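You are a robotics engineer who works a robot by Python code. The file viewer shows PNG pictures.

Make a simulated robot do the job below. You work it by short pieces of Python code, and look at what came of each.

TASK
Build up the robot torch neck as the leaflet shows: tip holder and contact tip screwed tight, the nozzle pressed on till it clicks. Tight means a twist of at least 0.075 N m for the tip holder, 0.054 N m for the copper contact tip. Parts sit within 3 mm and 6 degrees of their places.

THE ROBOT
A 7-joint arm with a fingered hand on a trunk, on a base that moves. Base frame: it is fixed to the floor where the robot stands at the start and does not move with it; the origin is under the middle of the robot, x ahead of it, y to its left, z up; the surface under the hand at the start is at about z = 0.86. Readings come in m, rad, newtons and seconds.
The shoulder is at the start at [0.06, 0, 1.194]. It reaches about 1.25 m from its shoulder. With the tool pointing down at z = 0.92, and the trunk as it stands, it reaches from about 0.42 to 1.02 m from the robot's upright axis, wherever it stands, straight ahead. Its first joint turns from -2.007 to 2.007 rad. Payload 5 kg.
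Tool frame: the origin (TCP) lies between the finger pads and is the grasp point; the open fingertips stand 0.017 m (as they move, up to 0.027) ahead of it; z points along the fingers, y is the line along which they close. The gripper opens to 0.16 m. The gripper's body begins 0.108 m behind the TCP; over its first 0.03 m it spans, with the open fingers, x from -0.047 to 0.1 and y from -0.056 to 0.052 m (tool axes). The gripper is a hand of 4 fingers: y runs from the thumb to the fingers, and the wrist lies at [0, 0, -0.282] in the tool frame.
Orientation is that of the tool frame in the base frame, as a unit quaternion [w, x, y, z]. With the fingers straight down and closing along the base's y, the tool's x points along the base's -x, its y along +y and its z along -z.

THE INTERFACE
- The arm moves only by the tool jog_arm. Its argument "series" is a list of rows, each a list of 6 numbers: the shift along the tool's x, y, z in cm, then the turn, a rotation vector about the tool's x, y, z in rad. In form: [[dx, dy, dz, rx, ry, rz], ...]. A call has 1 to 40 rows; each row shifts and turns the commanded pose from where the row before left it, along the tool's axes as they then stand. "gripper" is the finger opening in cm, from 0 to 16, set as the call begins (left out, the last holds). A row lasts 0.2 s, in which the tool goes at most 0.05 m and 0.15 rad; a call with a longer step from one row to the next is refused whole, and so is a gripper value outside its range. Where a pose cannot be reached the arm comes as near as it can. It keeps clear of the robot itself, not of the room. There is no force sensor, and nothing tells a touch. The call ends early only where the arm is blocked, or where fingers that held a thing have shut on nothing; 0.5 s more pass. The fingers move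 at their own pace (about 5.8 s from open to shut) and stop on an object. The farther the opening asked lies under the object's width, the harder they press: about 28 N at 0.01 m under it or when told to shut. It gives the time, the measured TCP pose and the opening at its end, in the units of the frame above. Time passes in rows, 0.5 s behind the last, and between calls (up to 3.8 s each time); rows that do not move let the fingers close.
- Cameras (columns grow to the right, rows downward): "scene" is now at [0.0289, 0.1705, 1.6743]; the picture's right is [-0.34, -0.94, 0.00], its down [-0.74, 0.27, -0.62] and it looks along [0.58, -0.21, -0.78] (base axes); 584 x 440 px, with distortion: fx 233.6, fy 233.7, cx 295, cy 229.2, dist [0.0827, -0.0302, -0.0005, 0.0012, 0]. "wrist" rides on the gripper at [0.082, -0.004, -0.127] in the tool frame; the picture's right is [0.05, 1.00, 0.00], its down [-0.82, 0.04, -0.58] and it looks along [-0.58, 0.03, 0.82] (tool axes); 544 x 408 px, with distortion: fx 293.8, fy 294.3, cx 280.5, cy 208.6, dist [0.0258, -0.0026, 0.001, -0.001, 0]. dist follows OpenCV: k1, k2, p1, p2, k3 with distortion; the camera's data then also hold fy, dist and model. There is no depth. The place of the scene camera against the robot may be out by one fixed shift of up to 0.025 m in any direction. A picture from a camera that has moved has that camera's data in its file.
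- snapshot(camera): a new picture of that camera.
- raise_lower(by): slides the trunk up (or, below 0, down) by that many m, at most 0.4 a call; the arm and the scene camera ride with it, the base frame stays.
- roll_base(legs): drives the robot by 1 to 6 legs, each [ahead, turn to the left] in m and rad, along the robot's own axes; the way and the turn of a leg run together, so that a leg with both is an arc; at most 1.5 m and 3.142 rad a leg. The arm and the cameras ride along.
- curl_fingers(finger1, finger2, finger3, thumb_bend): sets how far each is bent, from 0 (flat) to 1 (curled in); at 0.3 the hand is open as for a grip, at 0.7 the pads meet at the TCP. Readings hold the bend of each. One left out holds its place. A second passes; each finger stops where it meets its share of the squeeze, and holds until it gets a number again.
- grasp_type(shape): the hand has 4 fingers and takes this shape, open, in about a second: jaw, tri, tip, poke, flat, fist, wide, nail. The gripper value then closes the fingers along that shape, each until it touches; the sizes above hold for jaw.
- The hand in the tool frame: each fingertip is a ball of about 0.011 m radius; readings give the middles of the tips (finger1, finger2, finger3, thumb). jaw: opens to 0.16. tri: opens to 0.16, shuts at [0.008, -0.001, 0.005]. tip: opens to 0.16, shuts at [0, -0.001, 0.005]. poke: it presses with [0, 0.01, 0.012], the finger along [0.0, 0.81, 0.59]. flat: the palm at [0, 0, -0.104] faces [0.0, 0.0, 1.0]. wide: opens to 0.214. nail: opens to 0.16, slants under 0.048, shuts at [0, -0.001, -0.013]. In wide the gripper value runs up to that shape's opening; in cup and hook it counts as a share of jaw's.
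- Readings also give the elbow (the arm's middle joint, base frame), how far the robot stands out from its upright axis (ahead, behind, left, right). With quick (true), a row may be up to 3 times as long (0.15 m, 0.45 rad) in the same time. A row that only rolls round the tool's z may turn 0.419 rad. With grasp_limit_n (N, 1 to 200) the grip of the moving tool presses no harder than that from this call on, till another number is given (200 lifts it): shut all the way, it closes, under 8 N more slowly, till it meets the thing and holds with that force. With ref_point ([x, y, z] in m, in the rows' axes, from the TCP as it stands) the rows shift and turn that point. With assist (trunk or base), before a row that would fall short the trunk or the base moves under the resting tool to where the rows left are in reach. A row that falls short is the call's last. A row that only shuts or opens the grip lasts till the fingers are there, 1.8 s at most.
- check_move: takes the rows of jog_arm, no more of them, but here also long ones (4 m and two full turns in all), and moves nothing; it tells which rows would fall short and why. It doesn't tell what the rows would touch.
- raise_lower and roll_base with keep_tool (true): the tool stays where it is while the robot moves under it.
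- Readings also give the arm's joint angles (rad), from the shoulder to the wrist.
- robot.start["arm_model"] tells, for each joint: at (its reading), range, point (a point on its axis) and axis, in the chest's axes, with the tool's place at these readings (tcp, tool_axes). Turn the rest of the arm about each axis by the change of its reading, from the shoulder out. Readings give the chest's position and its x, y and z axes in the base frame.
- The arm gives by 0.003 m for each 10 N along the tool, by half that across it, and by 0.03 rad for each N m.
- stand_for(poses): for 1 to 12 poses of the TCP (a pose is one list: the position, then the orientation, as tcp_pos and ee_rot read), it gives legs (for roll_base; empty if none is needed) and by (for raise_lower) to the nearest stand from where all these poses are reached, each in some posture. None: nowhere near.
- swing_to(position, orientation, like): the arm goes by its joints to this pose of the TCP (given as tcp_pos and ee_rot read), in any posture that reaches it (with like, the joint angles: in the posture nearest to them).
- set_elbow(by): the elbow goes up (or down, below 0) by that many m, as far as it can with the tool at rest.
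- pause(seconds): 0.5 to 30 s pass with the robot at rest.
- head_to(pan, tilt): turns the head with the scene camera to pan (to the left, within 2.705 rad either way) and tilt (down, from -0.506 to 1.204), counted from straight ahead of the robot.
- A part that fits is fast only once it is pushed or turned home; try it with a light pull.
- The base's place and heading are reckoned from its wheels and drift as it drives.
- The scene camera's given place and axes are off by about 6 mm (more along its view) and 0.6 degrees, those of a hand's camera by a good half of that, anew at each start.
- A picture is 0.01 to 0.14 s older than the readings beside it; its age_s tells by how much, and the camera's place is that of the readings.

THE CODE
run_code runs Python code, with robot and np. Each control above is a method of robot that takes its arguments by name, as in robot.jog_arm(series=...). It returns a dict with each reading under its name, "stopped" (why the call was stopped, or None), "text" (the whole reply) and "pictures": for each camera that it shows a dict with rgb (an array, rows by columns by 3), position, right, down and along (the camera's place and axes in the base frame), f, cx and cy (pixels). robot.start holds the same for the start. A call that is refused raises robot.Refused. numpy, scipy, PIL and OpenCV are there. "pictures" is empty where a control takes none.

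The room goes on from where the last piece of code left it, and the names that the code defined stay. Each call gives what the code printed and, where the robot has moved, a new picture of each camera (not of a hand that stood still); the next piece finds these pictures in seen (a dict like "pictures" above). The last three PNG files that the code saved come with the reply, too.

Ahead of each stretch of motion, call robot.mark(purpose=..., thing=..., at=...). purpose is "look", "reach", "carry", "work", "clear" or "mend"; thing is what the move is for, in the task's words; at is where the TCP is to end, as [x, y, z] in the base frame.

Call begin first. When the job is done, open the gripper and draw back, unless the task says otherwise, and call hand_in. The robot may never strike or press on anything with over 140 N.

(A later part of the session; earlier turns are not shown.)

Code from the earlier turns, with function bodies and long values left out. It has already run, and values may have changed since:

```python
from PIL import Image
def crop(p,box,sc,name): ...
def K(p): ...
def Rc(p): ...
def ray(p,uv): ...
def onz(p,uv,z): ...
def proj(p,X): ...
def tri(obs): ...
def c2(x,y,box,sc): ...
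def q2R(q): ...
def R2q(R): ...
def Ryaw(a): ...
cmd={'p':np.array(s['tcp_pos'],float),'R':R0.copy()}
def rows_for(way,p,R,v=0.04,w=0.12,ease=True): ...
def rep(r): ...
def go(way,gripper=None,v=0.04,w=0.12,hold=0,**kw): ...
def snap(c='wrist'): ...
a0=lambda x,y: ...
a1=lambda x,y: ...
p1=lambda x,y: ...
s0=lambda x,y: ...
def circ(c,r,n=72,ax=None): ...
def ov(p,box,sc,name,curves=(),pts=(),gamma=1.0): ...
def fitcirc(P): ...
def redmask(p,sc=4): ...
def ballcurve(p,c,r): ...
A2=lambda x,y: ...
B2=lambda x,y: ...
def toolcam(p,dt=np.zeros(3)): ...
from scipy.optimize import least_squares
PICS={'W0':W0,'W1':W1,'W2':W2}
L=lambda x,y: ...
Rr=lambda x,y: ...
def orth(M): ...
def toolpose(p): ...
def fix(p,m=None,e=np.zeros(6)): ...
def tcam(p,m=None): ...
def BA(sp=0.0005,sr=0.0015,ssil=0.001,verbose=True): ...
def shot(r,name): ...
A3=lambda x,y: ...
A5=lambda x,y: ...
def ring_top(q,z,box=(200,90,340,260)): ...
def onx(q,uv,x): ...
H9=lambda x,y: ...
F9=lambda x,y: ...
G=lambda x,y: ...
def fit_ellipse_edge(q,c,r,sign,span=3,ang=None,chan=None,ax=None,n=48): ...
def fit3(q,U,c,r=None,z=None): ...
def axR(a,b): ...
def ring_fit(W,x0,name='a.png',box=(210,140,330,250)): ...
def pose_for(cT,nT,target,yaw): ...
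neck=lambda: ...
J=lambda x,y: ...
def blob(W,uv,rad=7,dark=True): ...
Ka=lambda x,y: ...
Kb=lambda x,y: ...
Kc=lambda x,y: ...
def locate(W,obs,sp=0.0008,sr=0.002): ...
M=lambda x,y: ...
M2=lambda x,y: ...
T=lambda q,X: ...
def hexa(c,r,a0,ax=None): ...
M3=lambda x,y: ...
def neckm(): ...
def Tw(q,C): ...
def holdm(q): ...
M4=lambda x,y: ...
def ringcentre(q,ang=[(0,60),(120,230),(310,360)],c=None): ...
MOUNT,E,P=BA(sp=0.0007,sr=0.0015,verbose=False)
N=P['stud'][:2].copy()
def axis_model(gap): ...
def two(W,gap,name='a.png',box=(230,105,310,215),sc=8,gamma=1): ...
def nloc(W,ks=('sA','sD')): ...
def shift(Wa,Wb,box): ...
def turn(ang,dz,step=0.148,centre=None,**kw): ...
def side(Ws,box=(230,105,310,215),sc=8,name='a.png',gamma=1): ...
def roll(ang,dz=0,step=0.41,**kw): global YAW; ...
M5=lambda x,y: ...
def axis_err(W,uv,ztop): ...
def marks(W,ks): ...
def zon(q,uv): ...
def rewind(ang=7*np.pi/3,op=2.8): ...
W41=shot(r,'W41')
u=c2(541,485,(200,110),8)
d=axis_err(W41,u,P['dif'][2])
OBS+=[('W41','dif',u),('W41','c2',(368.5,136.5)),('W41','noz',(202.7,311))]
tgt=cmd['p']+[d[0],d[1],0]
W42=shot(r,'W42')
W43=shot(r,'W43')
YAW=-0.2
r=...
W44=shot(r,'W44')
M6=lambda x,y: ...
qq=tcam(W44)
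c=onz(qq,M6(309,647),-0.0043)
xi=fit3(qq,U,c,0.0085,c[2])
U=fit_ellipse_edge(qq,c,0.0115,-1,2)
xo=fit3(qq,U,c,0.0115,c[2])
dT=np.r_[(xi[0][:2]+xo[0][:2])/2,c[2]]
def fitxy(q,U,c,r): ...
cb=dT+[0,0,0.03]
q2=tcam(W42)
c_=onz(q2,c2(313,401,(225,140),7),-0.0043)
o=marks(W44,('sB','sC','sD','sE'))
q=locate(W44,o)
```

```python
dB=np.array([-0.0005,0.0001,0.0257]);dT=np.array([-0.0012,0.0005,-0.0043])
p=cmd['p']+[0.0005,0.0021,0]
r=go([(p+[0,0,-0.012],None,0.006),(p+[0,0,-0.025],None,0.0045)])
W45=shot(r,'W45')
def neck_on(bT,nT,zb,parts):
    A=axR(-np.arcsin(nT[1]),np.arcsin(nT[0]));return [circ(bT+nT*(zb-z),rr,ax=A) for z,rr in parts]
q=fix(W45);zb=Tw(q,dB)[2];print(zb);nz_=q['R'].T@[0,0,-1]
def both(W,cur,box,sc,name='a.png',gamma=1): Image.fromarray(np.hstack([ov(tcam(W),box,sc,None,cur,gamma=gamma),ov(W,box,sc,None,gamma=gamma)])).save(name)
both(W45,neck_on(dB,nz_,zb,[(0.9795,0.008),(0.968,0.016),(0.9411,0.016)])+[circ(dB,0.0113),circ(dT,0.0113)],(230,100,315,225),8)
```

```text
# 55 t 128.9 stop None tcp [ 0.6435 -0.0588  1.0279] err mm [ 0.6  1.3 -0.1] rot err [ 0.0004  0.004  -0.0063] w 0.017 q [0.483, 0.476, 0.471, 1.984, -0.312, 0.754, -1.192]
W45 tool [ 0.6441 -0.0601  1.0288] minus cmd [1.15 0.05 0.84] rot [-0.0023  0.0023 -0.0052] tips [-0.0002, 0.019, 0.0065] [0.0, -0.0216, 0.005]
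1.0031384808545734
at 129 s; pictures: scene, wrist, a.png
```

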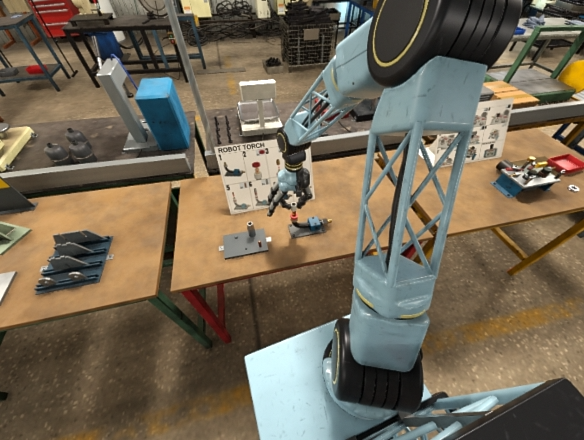

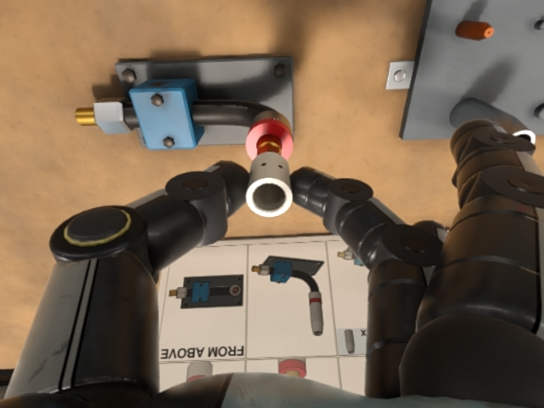

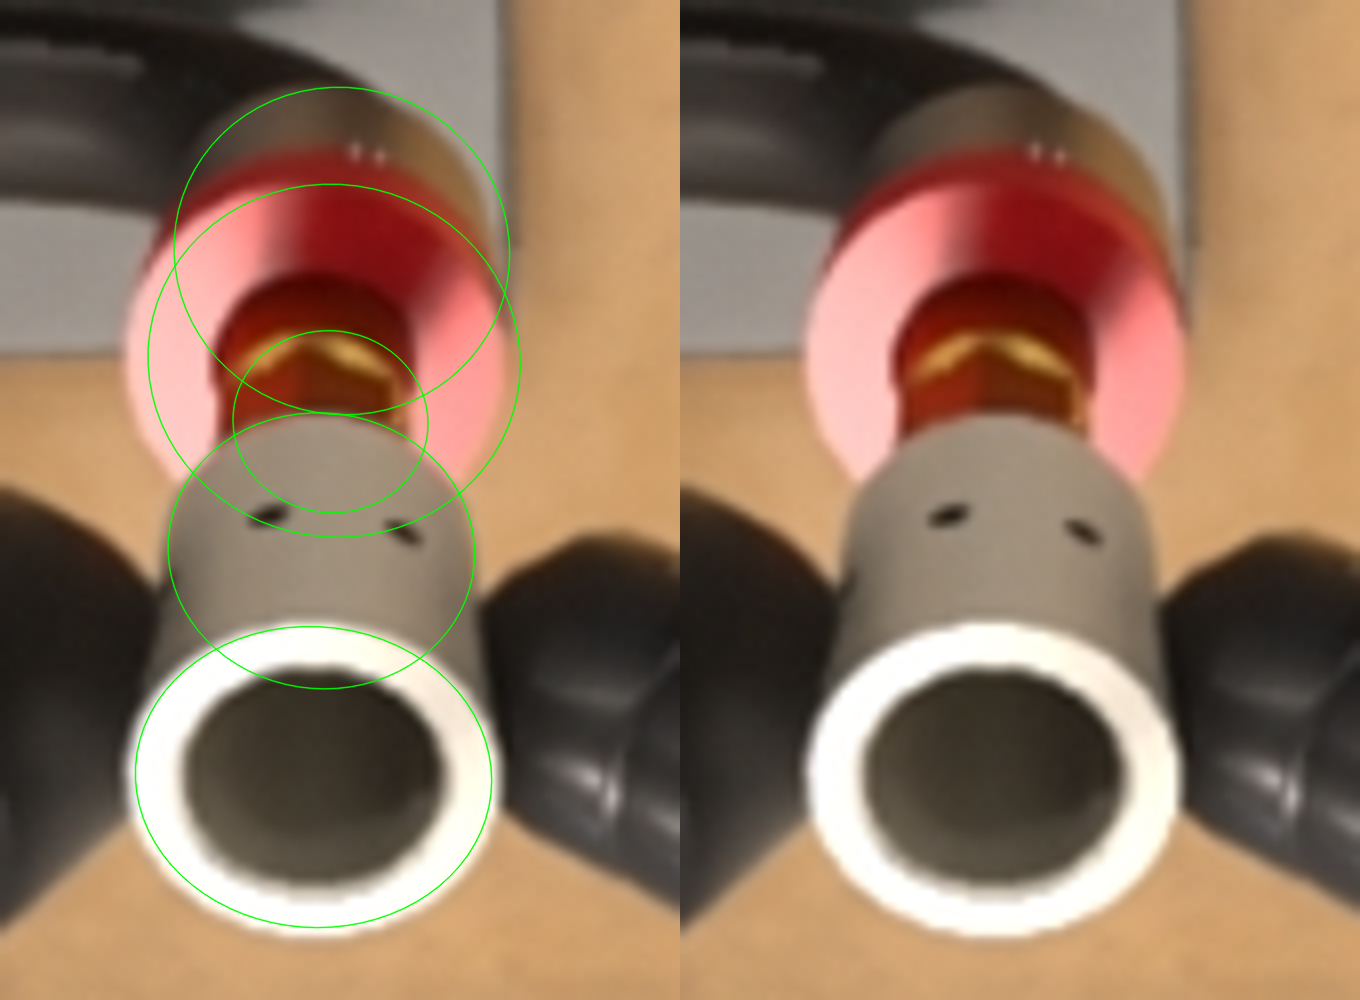

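```python
p=cmd['p']+cmd['R']@[0,-0.0012,0]
r=go([(p+[0,0,-0.002],None,0.003),(p+[0,0,-0.005],None,0.003)])
W46=shot(r,'W46')
def difview(W,name='a.png'):
    q=fix(W);zb=cmd['p'][2]-dB[2];print(zb);nz_=cmd['R'].T@[0,0,-1]
    both(W,neck_on(dB,nz_,zb,[(0.9795,0.008),(0.968,0.016),(0.9411,0.016)])+[circ(dB,0.0113),circ(dT,0.0113)],(230,100,315,225),8,name)
difview(W46)
```

```text
# 56 t 129.6 stop None tcp [ 0.6429 -0.0599  1.0238] err mm [0.2 1.4 0.8] rot err [ 0.0004  0.004  -0.0063] w 0.017 q [0.482, 0.483, 0.466, 1.986, -0.316, 0.745, -1.189]
W46 tool [ 0.6428 -0.0624  1.0225] minus cmd [ 0.09 -1.15 -0.49] rot [-0.0014  0.0038 -0.0064] tips [-0.0002, 0.019, 0.0065] [0.0, -0.0216, 0.005]
0.9973000000000001
at 130 s; pictures: scene, wrist, a.png
```

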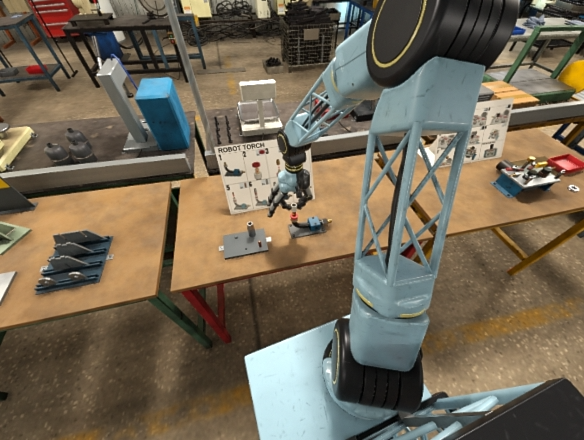

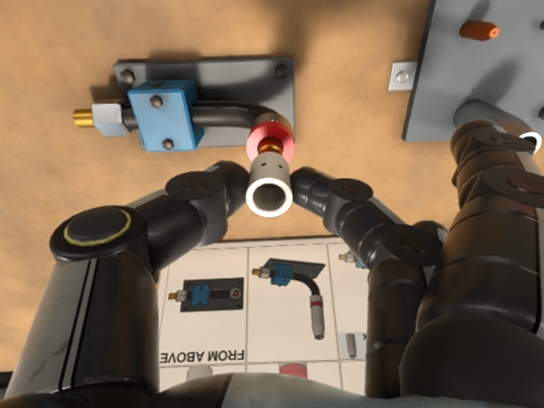

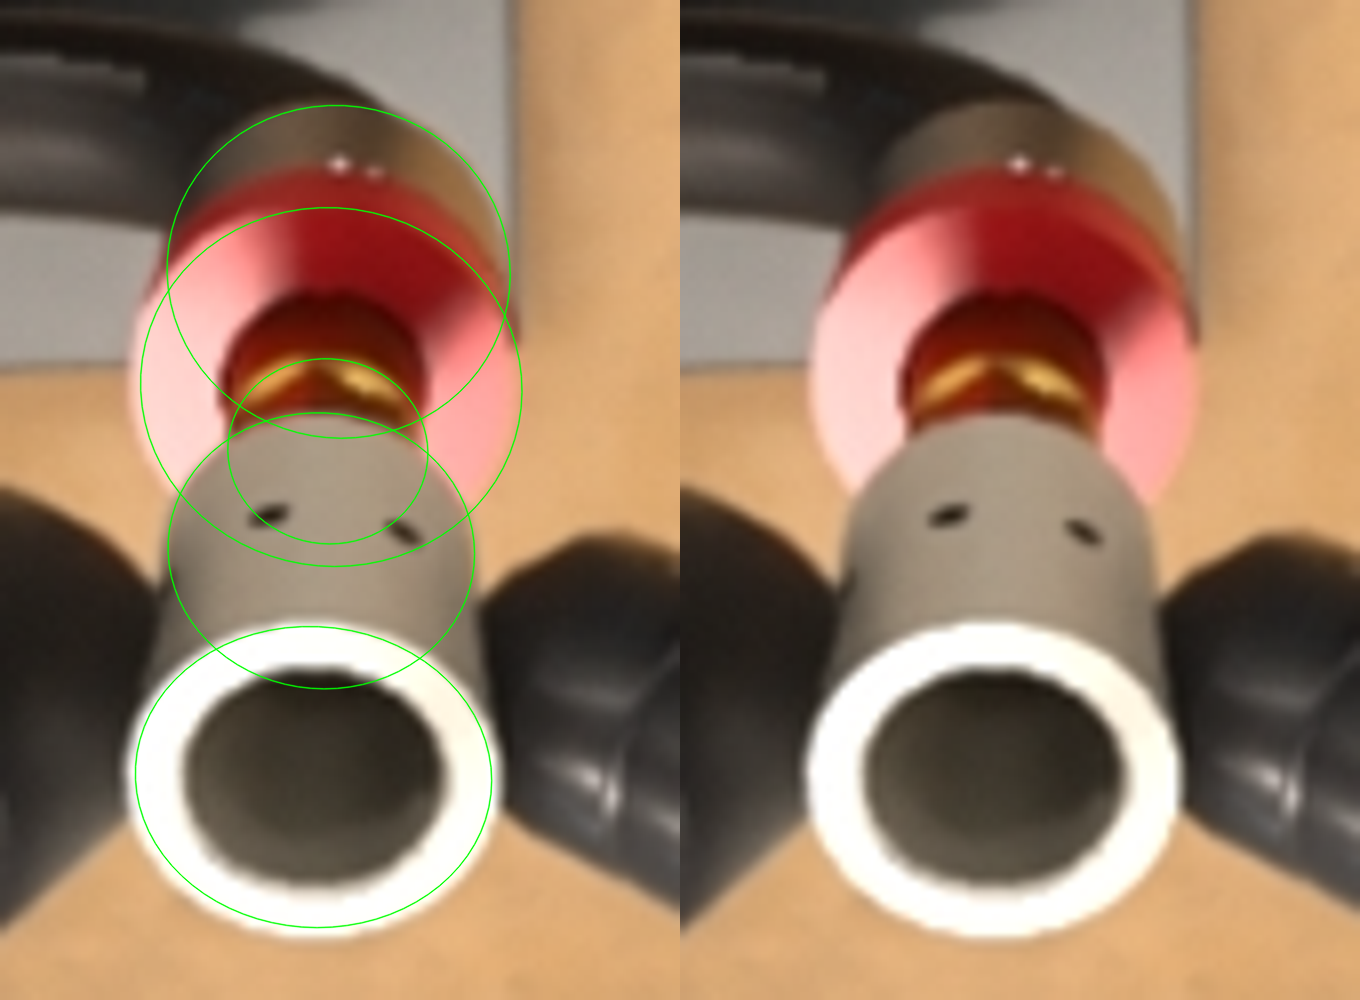

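```python
p=cmd['p']+cmd['R']@[0,-0.0003,0]
r=go([(p+[0,0,-0.006],None,0.002)]);W47=shot(r,'W47');sh=shift(W46,W47,(252,160,288,200));print(sh)
if abs(sh[0][1])<0.7:
    r=go([(p+[0,0,-0.015],None,0.0045),(p+[0,0,-0.021],None,0.003)]);W47=shot(r,'W47');sh=shift(W46,W47,(252,160,288,182));print(sh)
    if abs(sh[0][1])<0.9:
        r=go([(p+[0,0,-0.029],None,0.003)]);W47=shot(r,'W47');print(shift(W46,W47,(252,160,288,182)))
difview(W47)
```

```text
# 57 t 130.7 stop None tcp [ 0.642  -0.0612  1.0157] err mm [-0.6  0.4 -1.3] rot err [ 0.0004  0.004  -0.0063] w 0.0169 q [0.492, 0.497, 0.48, 1.991, -0.337, 0.737, -1.173]
W47 tool [ 0.642  -0.0615  1.0152] minus cmd [-0.64  0.09 -1.84] rot [-0.0012  0.0031 -0.0047] tips [-0.0002, 0.019, 0.0065] [0.0, -0.0216, 0.005]
(array([ 0.1501, -0.3662]), 0.993)
# 58 t 131.8 stop None tcp [ 0.6413 -0.0607  1.0026] err mm [-1.3  0.9  0.6] rot err [ 0.0004  0.004  -0.0063] w 0.0169 q [0.482, 0.515, 0.468, 1.998, -0.353, 0.71, -1.159]
W47 tool [ 0.6433 -0.0618  1.0032] minus cmd [ 0.66 -0.25  1.19] rot [-0.0025  0.003  -0.0057] tips [-0.0002, 0.019, 0.0065] [0.0, -0.0216, 0.005]
(array([-0.0151, -0.1547]), 0.967)
# 59 t 132.9 stop None tcp [ 0.6422 -0.0618  0.9941] err mm [-0.4 -0.2  0.1] rot err [ 0.0004  0.004  -0.0063] w 0.0169 q [0.476, 0.529, 0.461, 2.0, -0.36, 0.696, -1.154]
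W47 tool [ 0.6439 -0.0621  0.9931] minus cmd [ 1.32 -0.49 -0.88] rot [-0.0018  0.0025 -0.0061] tips [-0.0002, 0.019, 0.0065] [0.0, -0.0216, 0.005]
(array([-0.2637,  0.1614]), 0.962)
0.9683000000000002
at 133 s; pictures: scene, wrist, a.png
```

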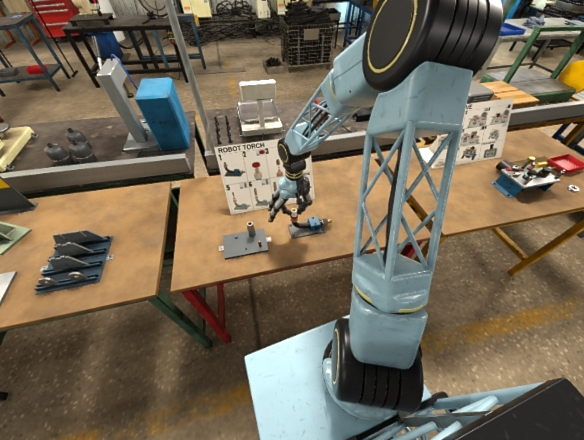

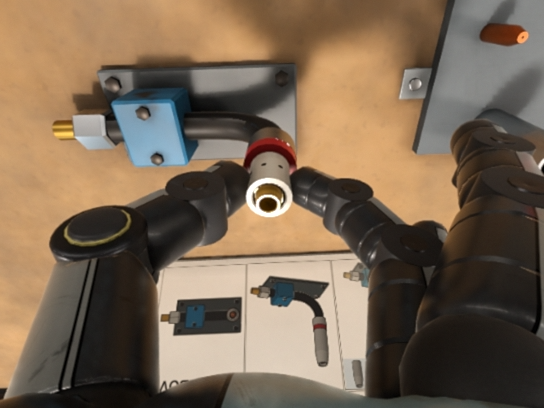

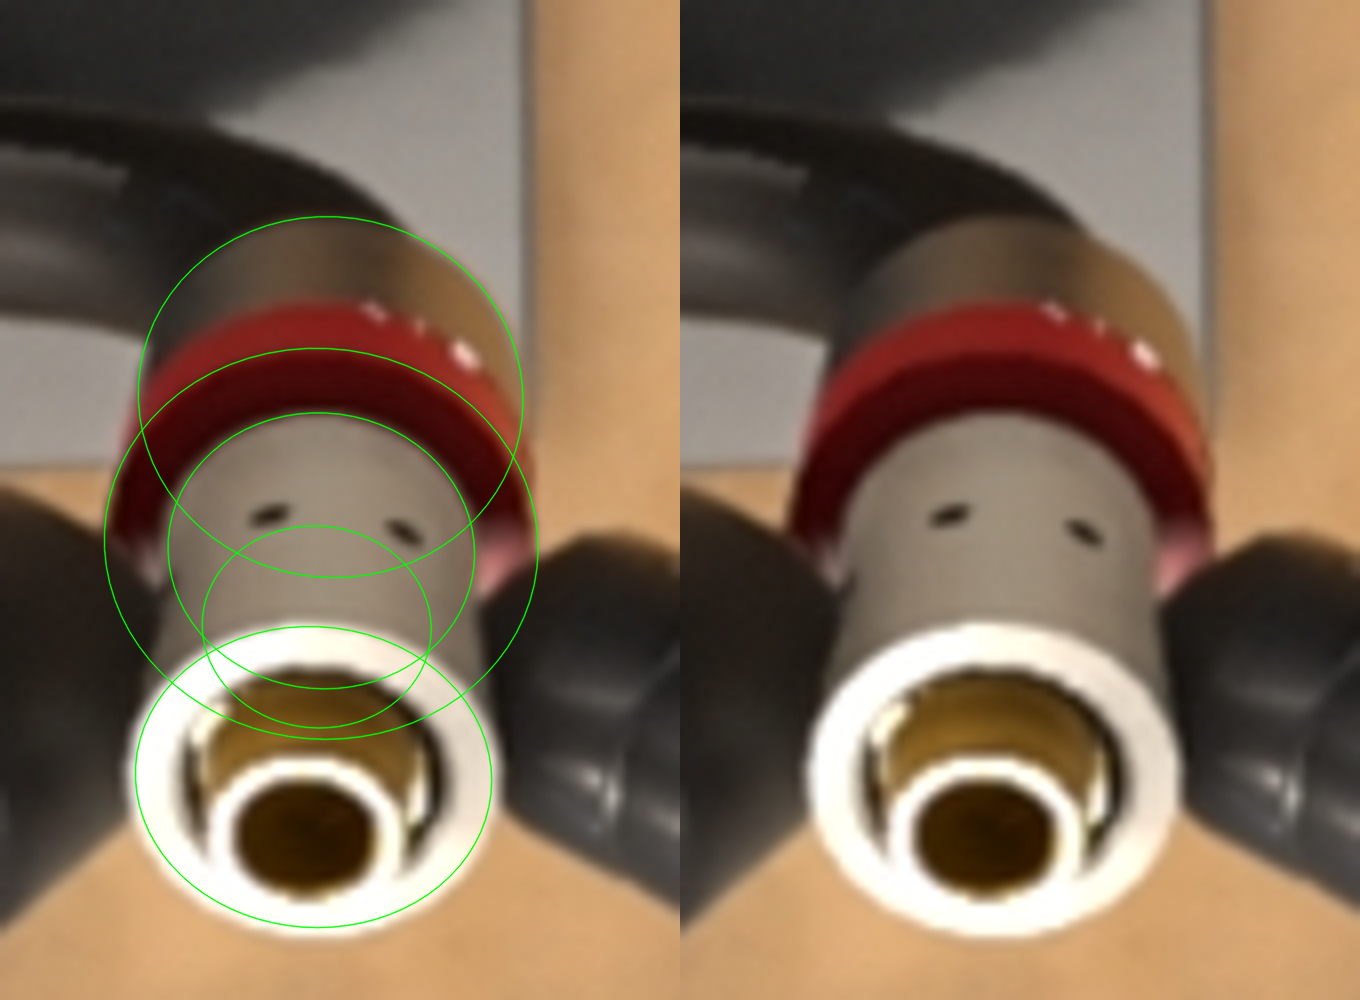

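```python
robot.mark(purpose='clear',thing='gas diffuser',at=[0.6424,-0.0616,1.035])
r=go([],gripper=3.4,hold=1)
r=go([(cmd['p']+[0,0,0.042],Ryaw(0.0),0.015)])
W48=shot(r,'W48');q=fix(W48)
ov(q,(225,100,315,200),9,'b.png',[circ(P['htop'],0.0064),circ([*N,0.998],0.0113),circ([*N,0.968],0.0113),circ([*N,0.968],0.016)])
CT=P['tip'][:2].copy();YAW=0.75
robot.mark(purpose='reach',thing='copper contact tip',at=[float(CT[0]),float(CT[1]),0.893])
r=go([([0.632,-0.01,1.035],Ryaw(0.22),0.027),([0.611,0.085,0.99],Ryaw(0.65),0.028),([*CT,0.955],Ryaw(YAW),0.02),([*CT,0.932],None,0.008)],gripper=2.4)
W49=shot(r,'W49');q=fix(W49)
ov(q,(225,120,315,210),10,'a.png',[circ(P['tip'],0.0033),circ([*CT,0.899],0.006),circ([*CT,0.8703],0.006)],gamma=0.8);
```

```text
# 60 t 134.6 stop None tcp [ 0.6423 -0.0618  0.9938] err mm [-0.3 -0.2 -0.2] rot err [ 0.0004  0.004  -0.0063] w 0.0317 q [0.476, 0.529, 0.461, 2.0, -0.361, 0.695, -1.154]
# 61 t 135.7 stop None tcp [ 0.6424 -0.0613  1.0364] err mm [-0.2  0.3  0.4] rot err [-0.004  0.    -0.004] w 0.032 q [0.545, 0.476, 0.543, 1.984, -0.353, 0.771, -1.361]
W48 tool [ 0.6427 -0.062   1.0359] minus cmd [ 0.06 -0.45 -0.13] rot [-0.0035 -0.0035 -0.0046] tips [-0.0003, 0.0276, 0.0065] [0.0002, -0.0303, 0.004]
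# 62 t 138.4 stop None tcp [0.6059 0.1057 0.9311] err mm [-1.3  1.6 -0.9] rot err [-0.0033  0.003  -0.0072] w 0.0248 q [0.298, 0.639, 0.6, 2.087, -0.635, 0.606, -1.564]
W49 tool [0.6081 0.1054 0.9313] minus cmd [ 0.9   1.23 -0.68] rot [-0.002   0.0028 -0.0074] tips [-0.0007, 0.0233, 0.0069] [-0.0001, -0.025, 0.0036]
at 138 s; pictures: scene, wrist, b.png, a.png
```

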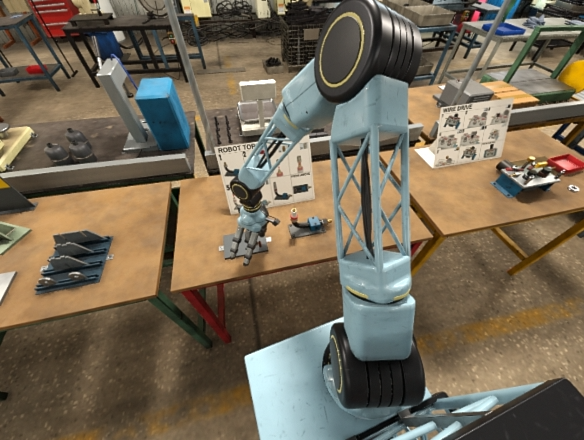

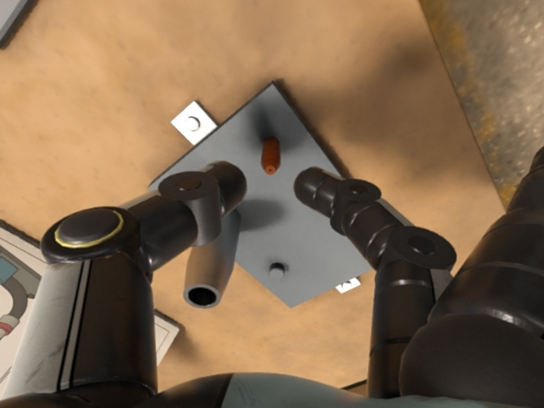

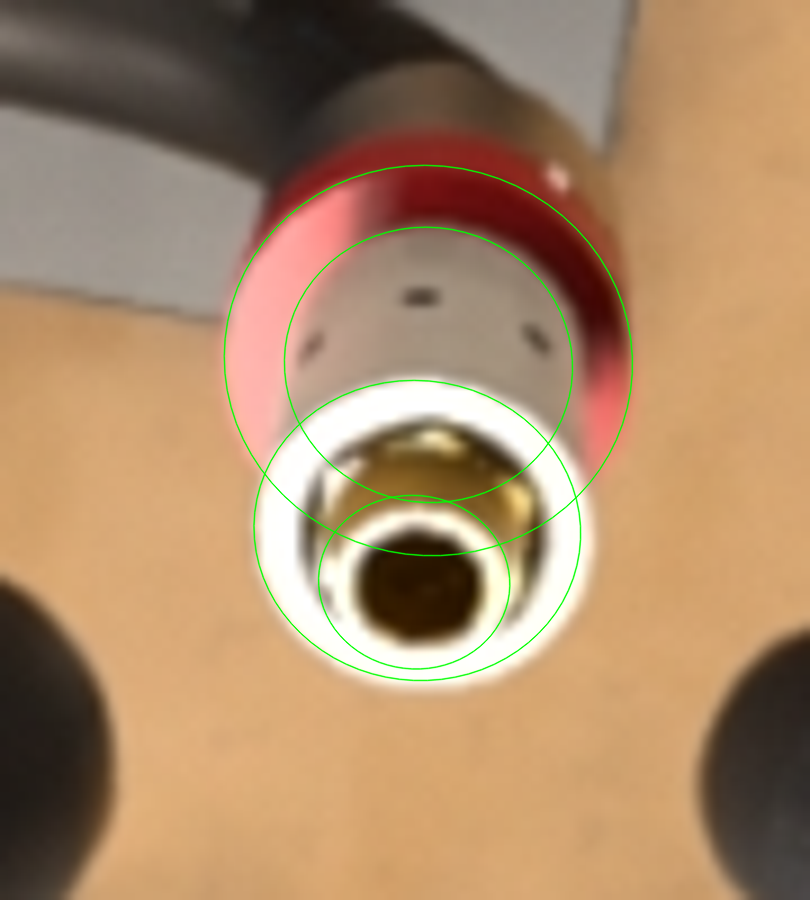

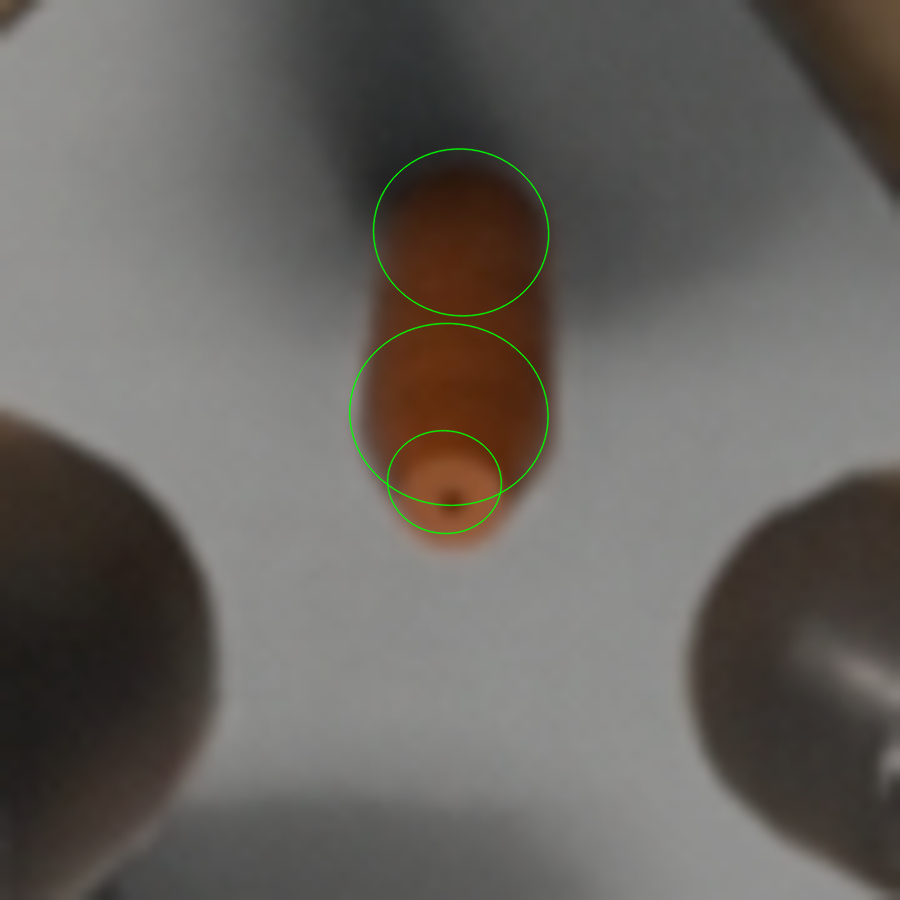

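```python
u=c2(453,502,(225,120),10)
q=locate(W49,dict(tip=u,noz=(202,295.7),c4=(274,83),c2=(290.5,307)))
d=onz(q,u,P['tip'][2])-q['t'];print(d,q['R'].T@d)
tgt=cmd['p']+[d[0],d[1],0];tgt[2]=0.8935
r=go([([tgt[0],tgt[1],0.915],None,0.01),(tgt,None,0.006)])
W50=shot(r,'W50');q=fix(W50);zt=cmd['p'][2]-P['tip'][2]
both(W50,[circ([0,0,zt],0.0033),circ([0,0,zt+0.0375],0.006)],(235,145,305,225),9,gamma=0.7)
```

```text
locate [ 0.05 -1.1  -0.99  1.26 -1.76  3.88] res 0.72 tool-cmd [ 0.95  0.14 -1.67]
[-0.0007 -0.0003 -0.0225] [0.0007 0.0003 0.0225]
# 63 t 140.0 stop None tcp [0.6053 0.1038 0.8928] err mm [-1.2 -0.  -0.7] rot err [-0.0033  0.003  -0.0046] w 0.0248 q [0.251, 0.695, 0.538, 2.091, -0.693, 0.543, -1.518]
W50 tool [0.6058 0.1041 0.8932] minus cmd [-0.64  0.25 -0.33] rot [-0.0027  0.0029 -0.0052] tips [-0.0007, 0.0233, 0.0069] [-0.0001, -0.025, 0.0036]
at 140 s; pictures: scene, wrist, a.png
```

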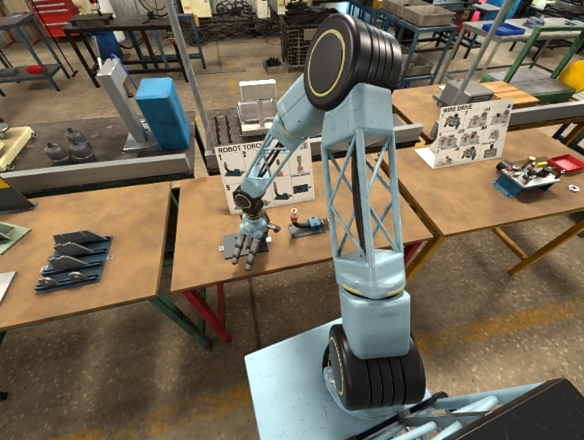

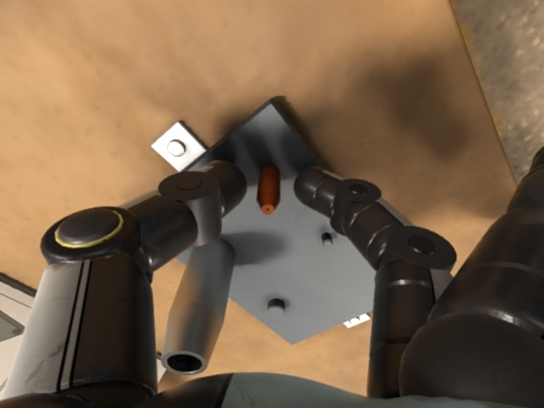

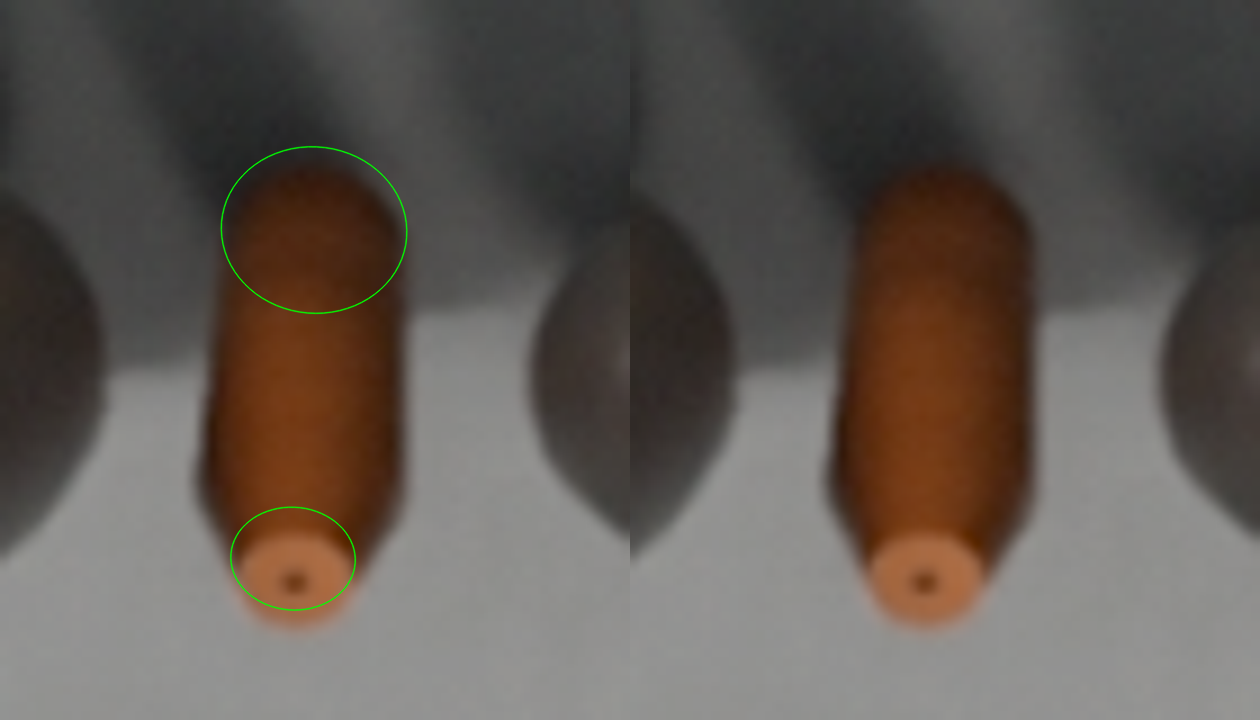

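```python
r=go([(cmd['p']+cmd['R']@[-0.0008,0,0],None)],gripper=0,hold=5,grasp_limit_n=9)
W51=shot(r,'W51');Ws=[W51]
robot.mark(purpose='carry',thing='copper contact tip',at=[0.6424,-0.0617,1.032])
if 0.004<r['width']<0.013:
    r=go([(cmd['p']+[0,0,0.012],None,0.004),(cmd['p']+[0,0,0.03],None,0.009)])
    W52=shot(r,'W52');Ws.append(W52)
side(Ws,box=(235,145,305,225),sc=9,gamma=0.7)
```

```text
# 64 t 142.7 stop None tcp [0.6071 0.1058 0.8928] err mm [ 0.1  1.4 -0.7] rot err [-0.0033  0.003  -0.0072] w 0.0064 q [0.251, 0.696, 0.538, 2.087, -0.693, 0.545, -1.518]
W51 tool [0.6084 0.1046 0.893 ] minus cmd [ 1.36  0.26 -0.52] rot [-0.0021  0.0017 -0.0074] tips [-0.0006, 0.0129, 0.0067] [0.0006, -0.0169, 0.0043]
# 65 t 144.2 stop None tcp [0.6069 0.1052 0.9233] err mm [-0.1  0.8 -0.2] rot err [-0.0007  0.0019 -0.0072] w 0.0064 q [0.288, 0.649, 0.586, 2.089, -0.646, 0.592, -1.555]
W52 tool [0.6082 0.1041 0.9235] minus cmd [ 1.18 -0.34  0.04] rot [-0.0029  0.0016 -0.0056] tips [-0.0006, 0.0129, 0.0067] [0.0006, -0.0169, 0.0043]
at 144 s; pictures: scene, wrist, a.png
```

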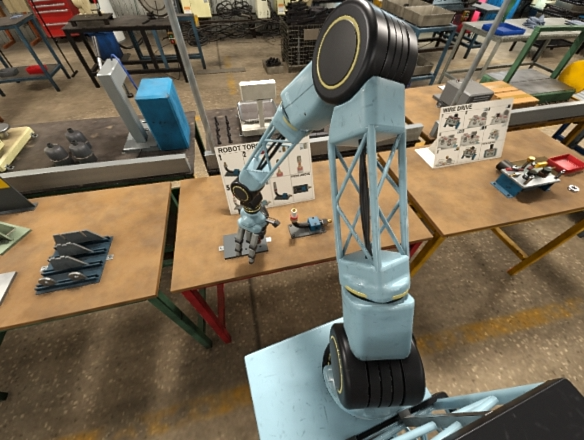

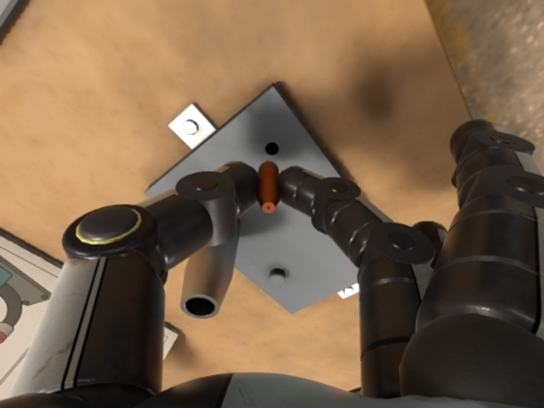

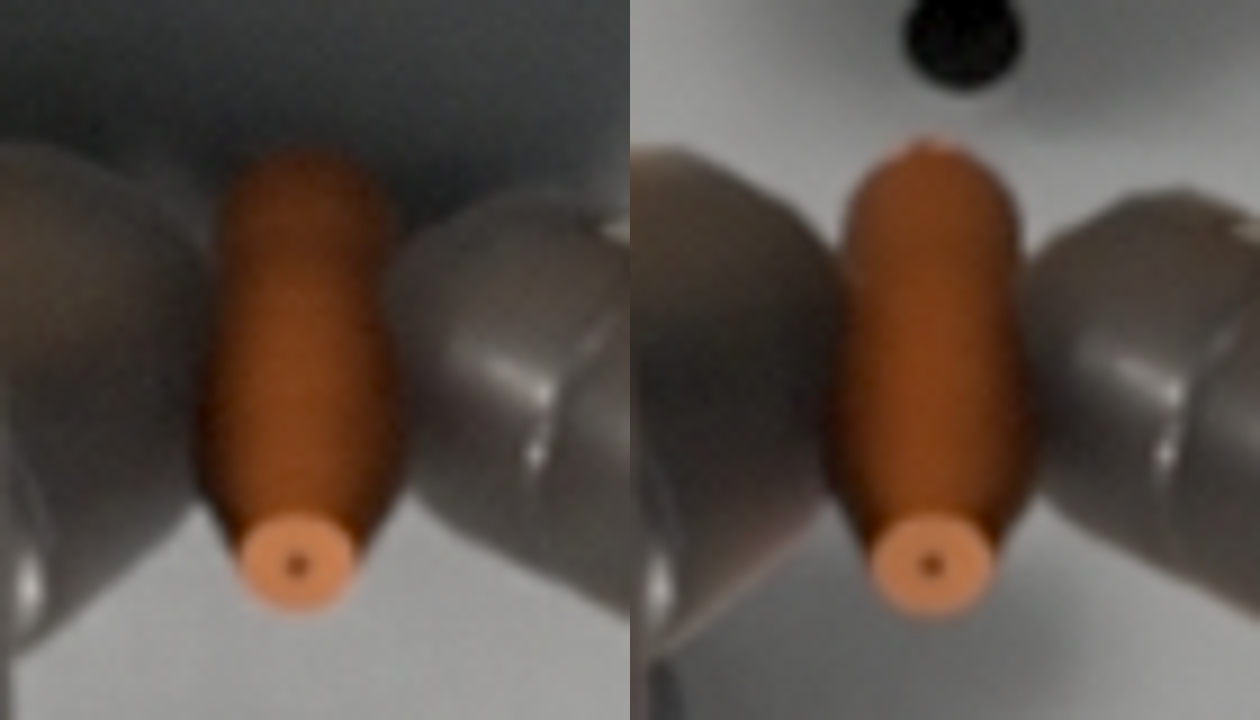

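```python
M7=lambda x,y:c2(x,y,(235,145),9)
qq=tcam(W52);hT=onz(qq,M7(302,565),-0.0148);nT=np.array([0.0,-0.030,1.]);nT/=np.linalg.norm(nT);bT=hT+0.0455*nT;print(hT,bT)
YAW=2.0
pp,RR=pose_for(bT,nT,[0.6418,-0.0623,1.0054+0.018],YAW)
robot.mark(purpose='carry',thing='copper contact tip',at=[float(v) for v in pp-[0,0,0.022]])
r=go([(cmd['p']+[0,-0.005,0.06],Ryaw(0.9),0.022),([0.618,0.055,1.045],Ryaw(1.3),0.028,0.14),([0.639,-0.05,1.063],Ryaw(1.85),0.026,0.14),(pp,RR,0.007,0.1)])
W53=shot(r,'W53')
def tipm(): 
    A=axR(-np.arcsin(nT[1]),np.arcsin(nT[0]));return [circ(hT,0.0033,ax=A),circ(hT+0.0375*nT,0.0058,ax=A),circ(bT,0.0033,ax=A)]
def tipview(W,name='a.png',dz=0):
    zb=(cmd['p']+cmd['R']@bT)[2]+dz;print('stud end z',zb)
    both(W,neck_on(bT,cmd['R'].T@[0,0,-1],zb,[(1.0054,0.0064),(1.0054,0.0042),(0.998,0.0113),(0.968,0.016)])+tipm(),(235,100,305,220),9,name)
tipview(W53)
```

```text
[-0.0001  0.0005 -0.0148] [-0.0001 -0.0008  0.0307]
# 66 t 147.4 stop None tcp [ 0.6407 -0.0619  1.0532] err mm [-1.2  0.4 -0.9] rot err [ 0.0002  0.0019 -0.0072] w 0.0064 q [0.955, 0.74, 1.168, 1.955, -0.806, 1.052, -2.969]
W53 tool [ 0.641  -0.0614  1.0532] minus cmd [-0.92  0.89 -0.87] rot [ 0.0022  0.0043 -0.0076] tips [-0.0006, 0.0129, 0.0067] [0.0006, -0.0169, 0.0043]
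stud end z 1.0234
at 147 s; pictures: scene, wrist, a.png
```

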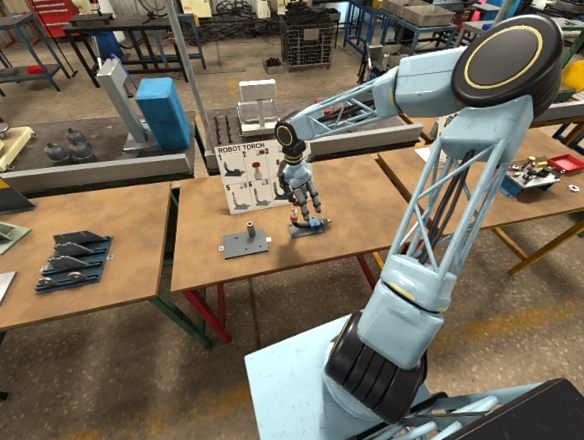

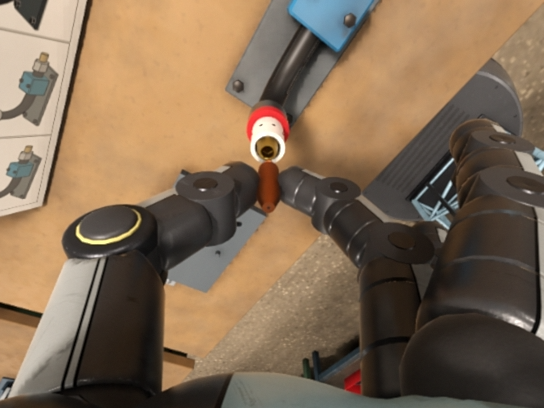

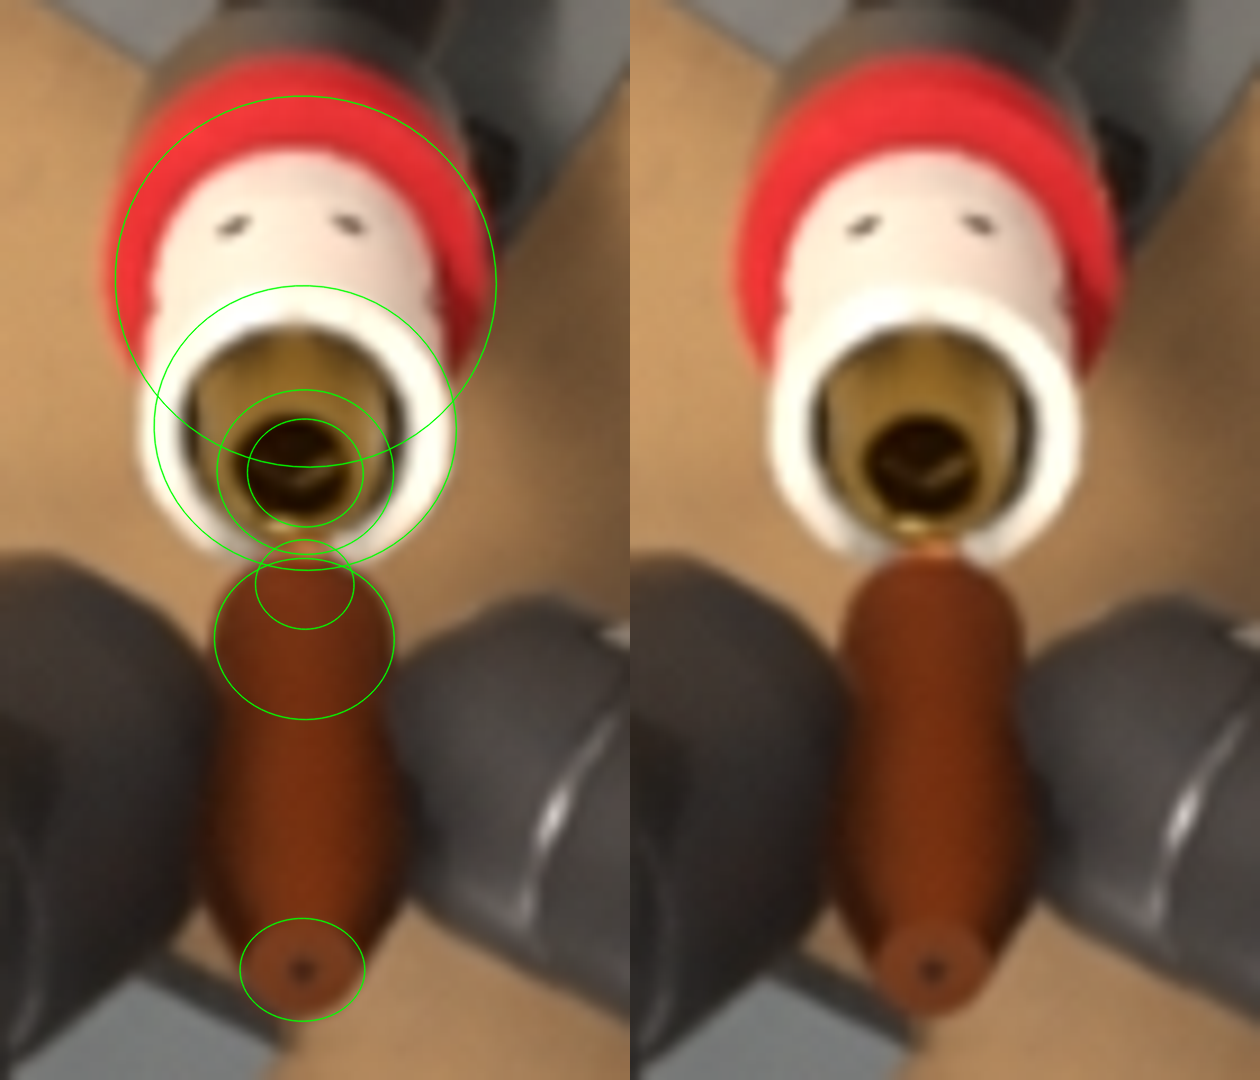

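```python
def lat(dx,dy): return Ryaw(YAW)@np.array([dx,dy,0])*1e-3
p=cmd['p']+lat(0.8,-0.8)
r=go([(p+[0,0,-0.007],None,0.005),(p+[0,0,-0.015],None,0.004)])
W54=shot(r,'W54');tipview(W54,dz=-0.0005)
```

```text
# 67 t 148.6 stop None tcp [ 0.6432 -0.0637  1.0394] err mm [ 0.2 -1.   0.3] rot err [ 0.0002  0.0019 -0.0072] w 0.0064 q [0.963, 0.798, 1.194, 1.96, -0.874, 1.068, -2.92]
W54 tool [ 0.6417 -0.062   1.0377] minus cmd [-1.3  0.7 -1.4] rot [ 0.0025  0.003  -0.0092] tips [-0.0006, 0.0129, 0.0067] [0.0006, -0.0169, 0.0043]
stud end z 1.0079000000000002
at 149 s; pictures: scene, wrist, a.png
```

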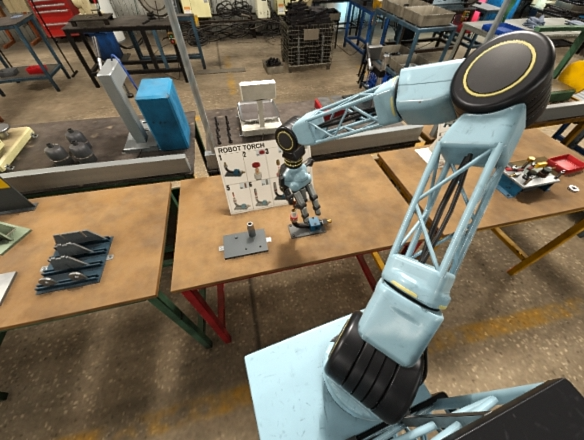

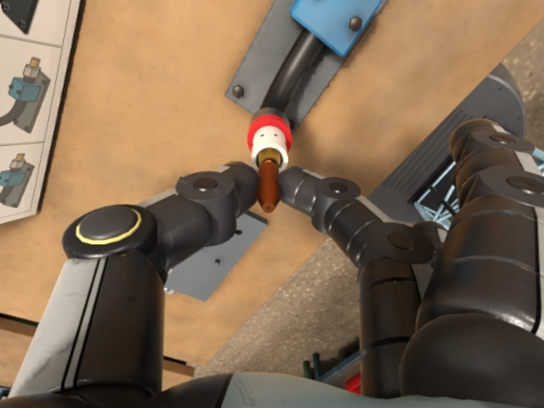

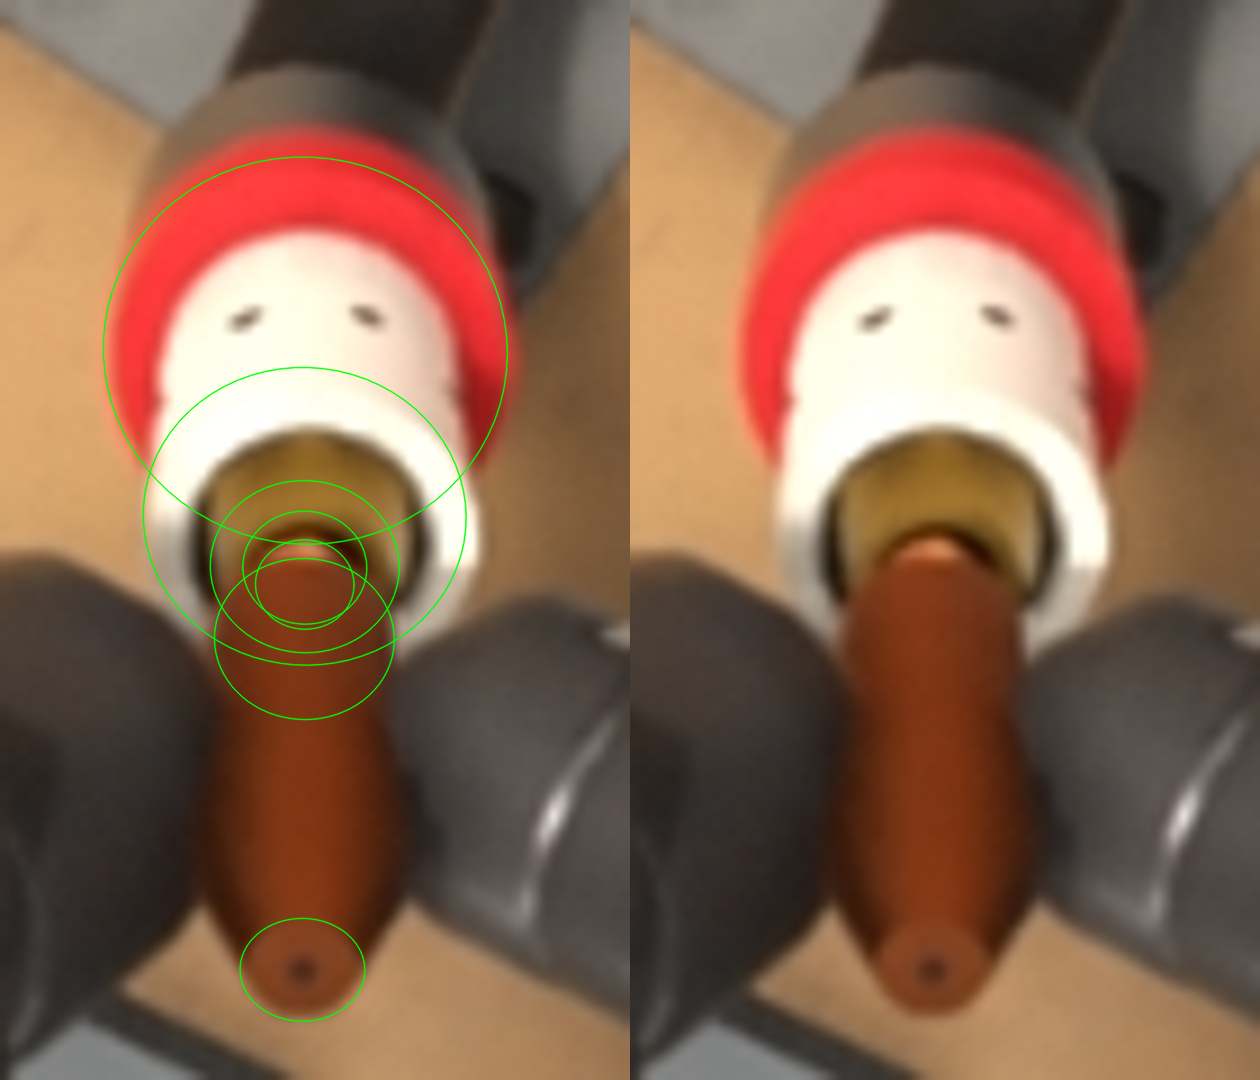

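```python
p=cmd['p']+lat(-0.5,0.4)
r=go([(p+[0,0,-0.0005],None,0.005),(p+[0,0,-0.0065],None,0.0015)])
W55=shot(r,'W55');tipview(W55,dz=-0.0005);print('tip',shift(W54,W55,(260,200,277,215)),'neck',shift(W54,W55,(248,112,292,142)))
```

```text
# 68 t 149.9 stop None tcp [ 0.641  -0.0615  1.0323] err mm [-1.4  0.9 -0.3] rot err [ 0.0013  0.0036 -0.0073] w 0.0065 q [0.958, 0.803, 1.185, 1.965, -0.881, 1.059, -2.913]
W55 tool [ 0.6417 -0.0618  1.0332] minus cmd [-0.69  0.64  0.64] rot [ 0.0025  0.0039 -0.01  ] tips [-0.0006, 0.0129, 0.0067] [0.0006, -0.0169, 0.0043]
stud end z 1.0014000000000003
tip (array([ 0.2486, -1.7369]), 0.989) neck (array([-0.7837,  1.3367]), 0.998)
at 150 s; pictures: scene, wrist, a.png
```

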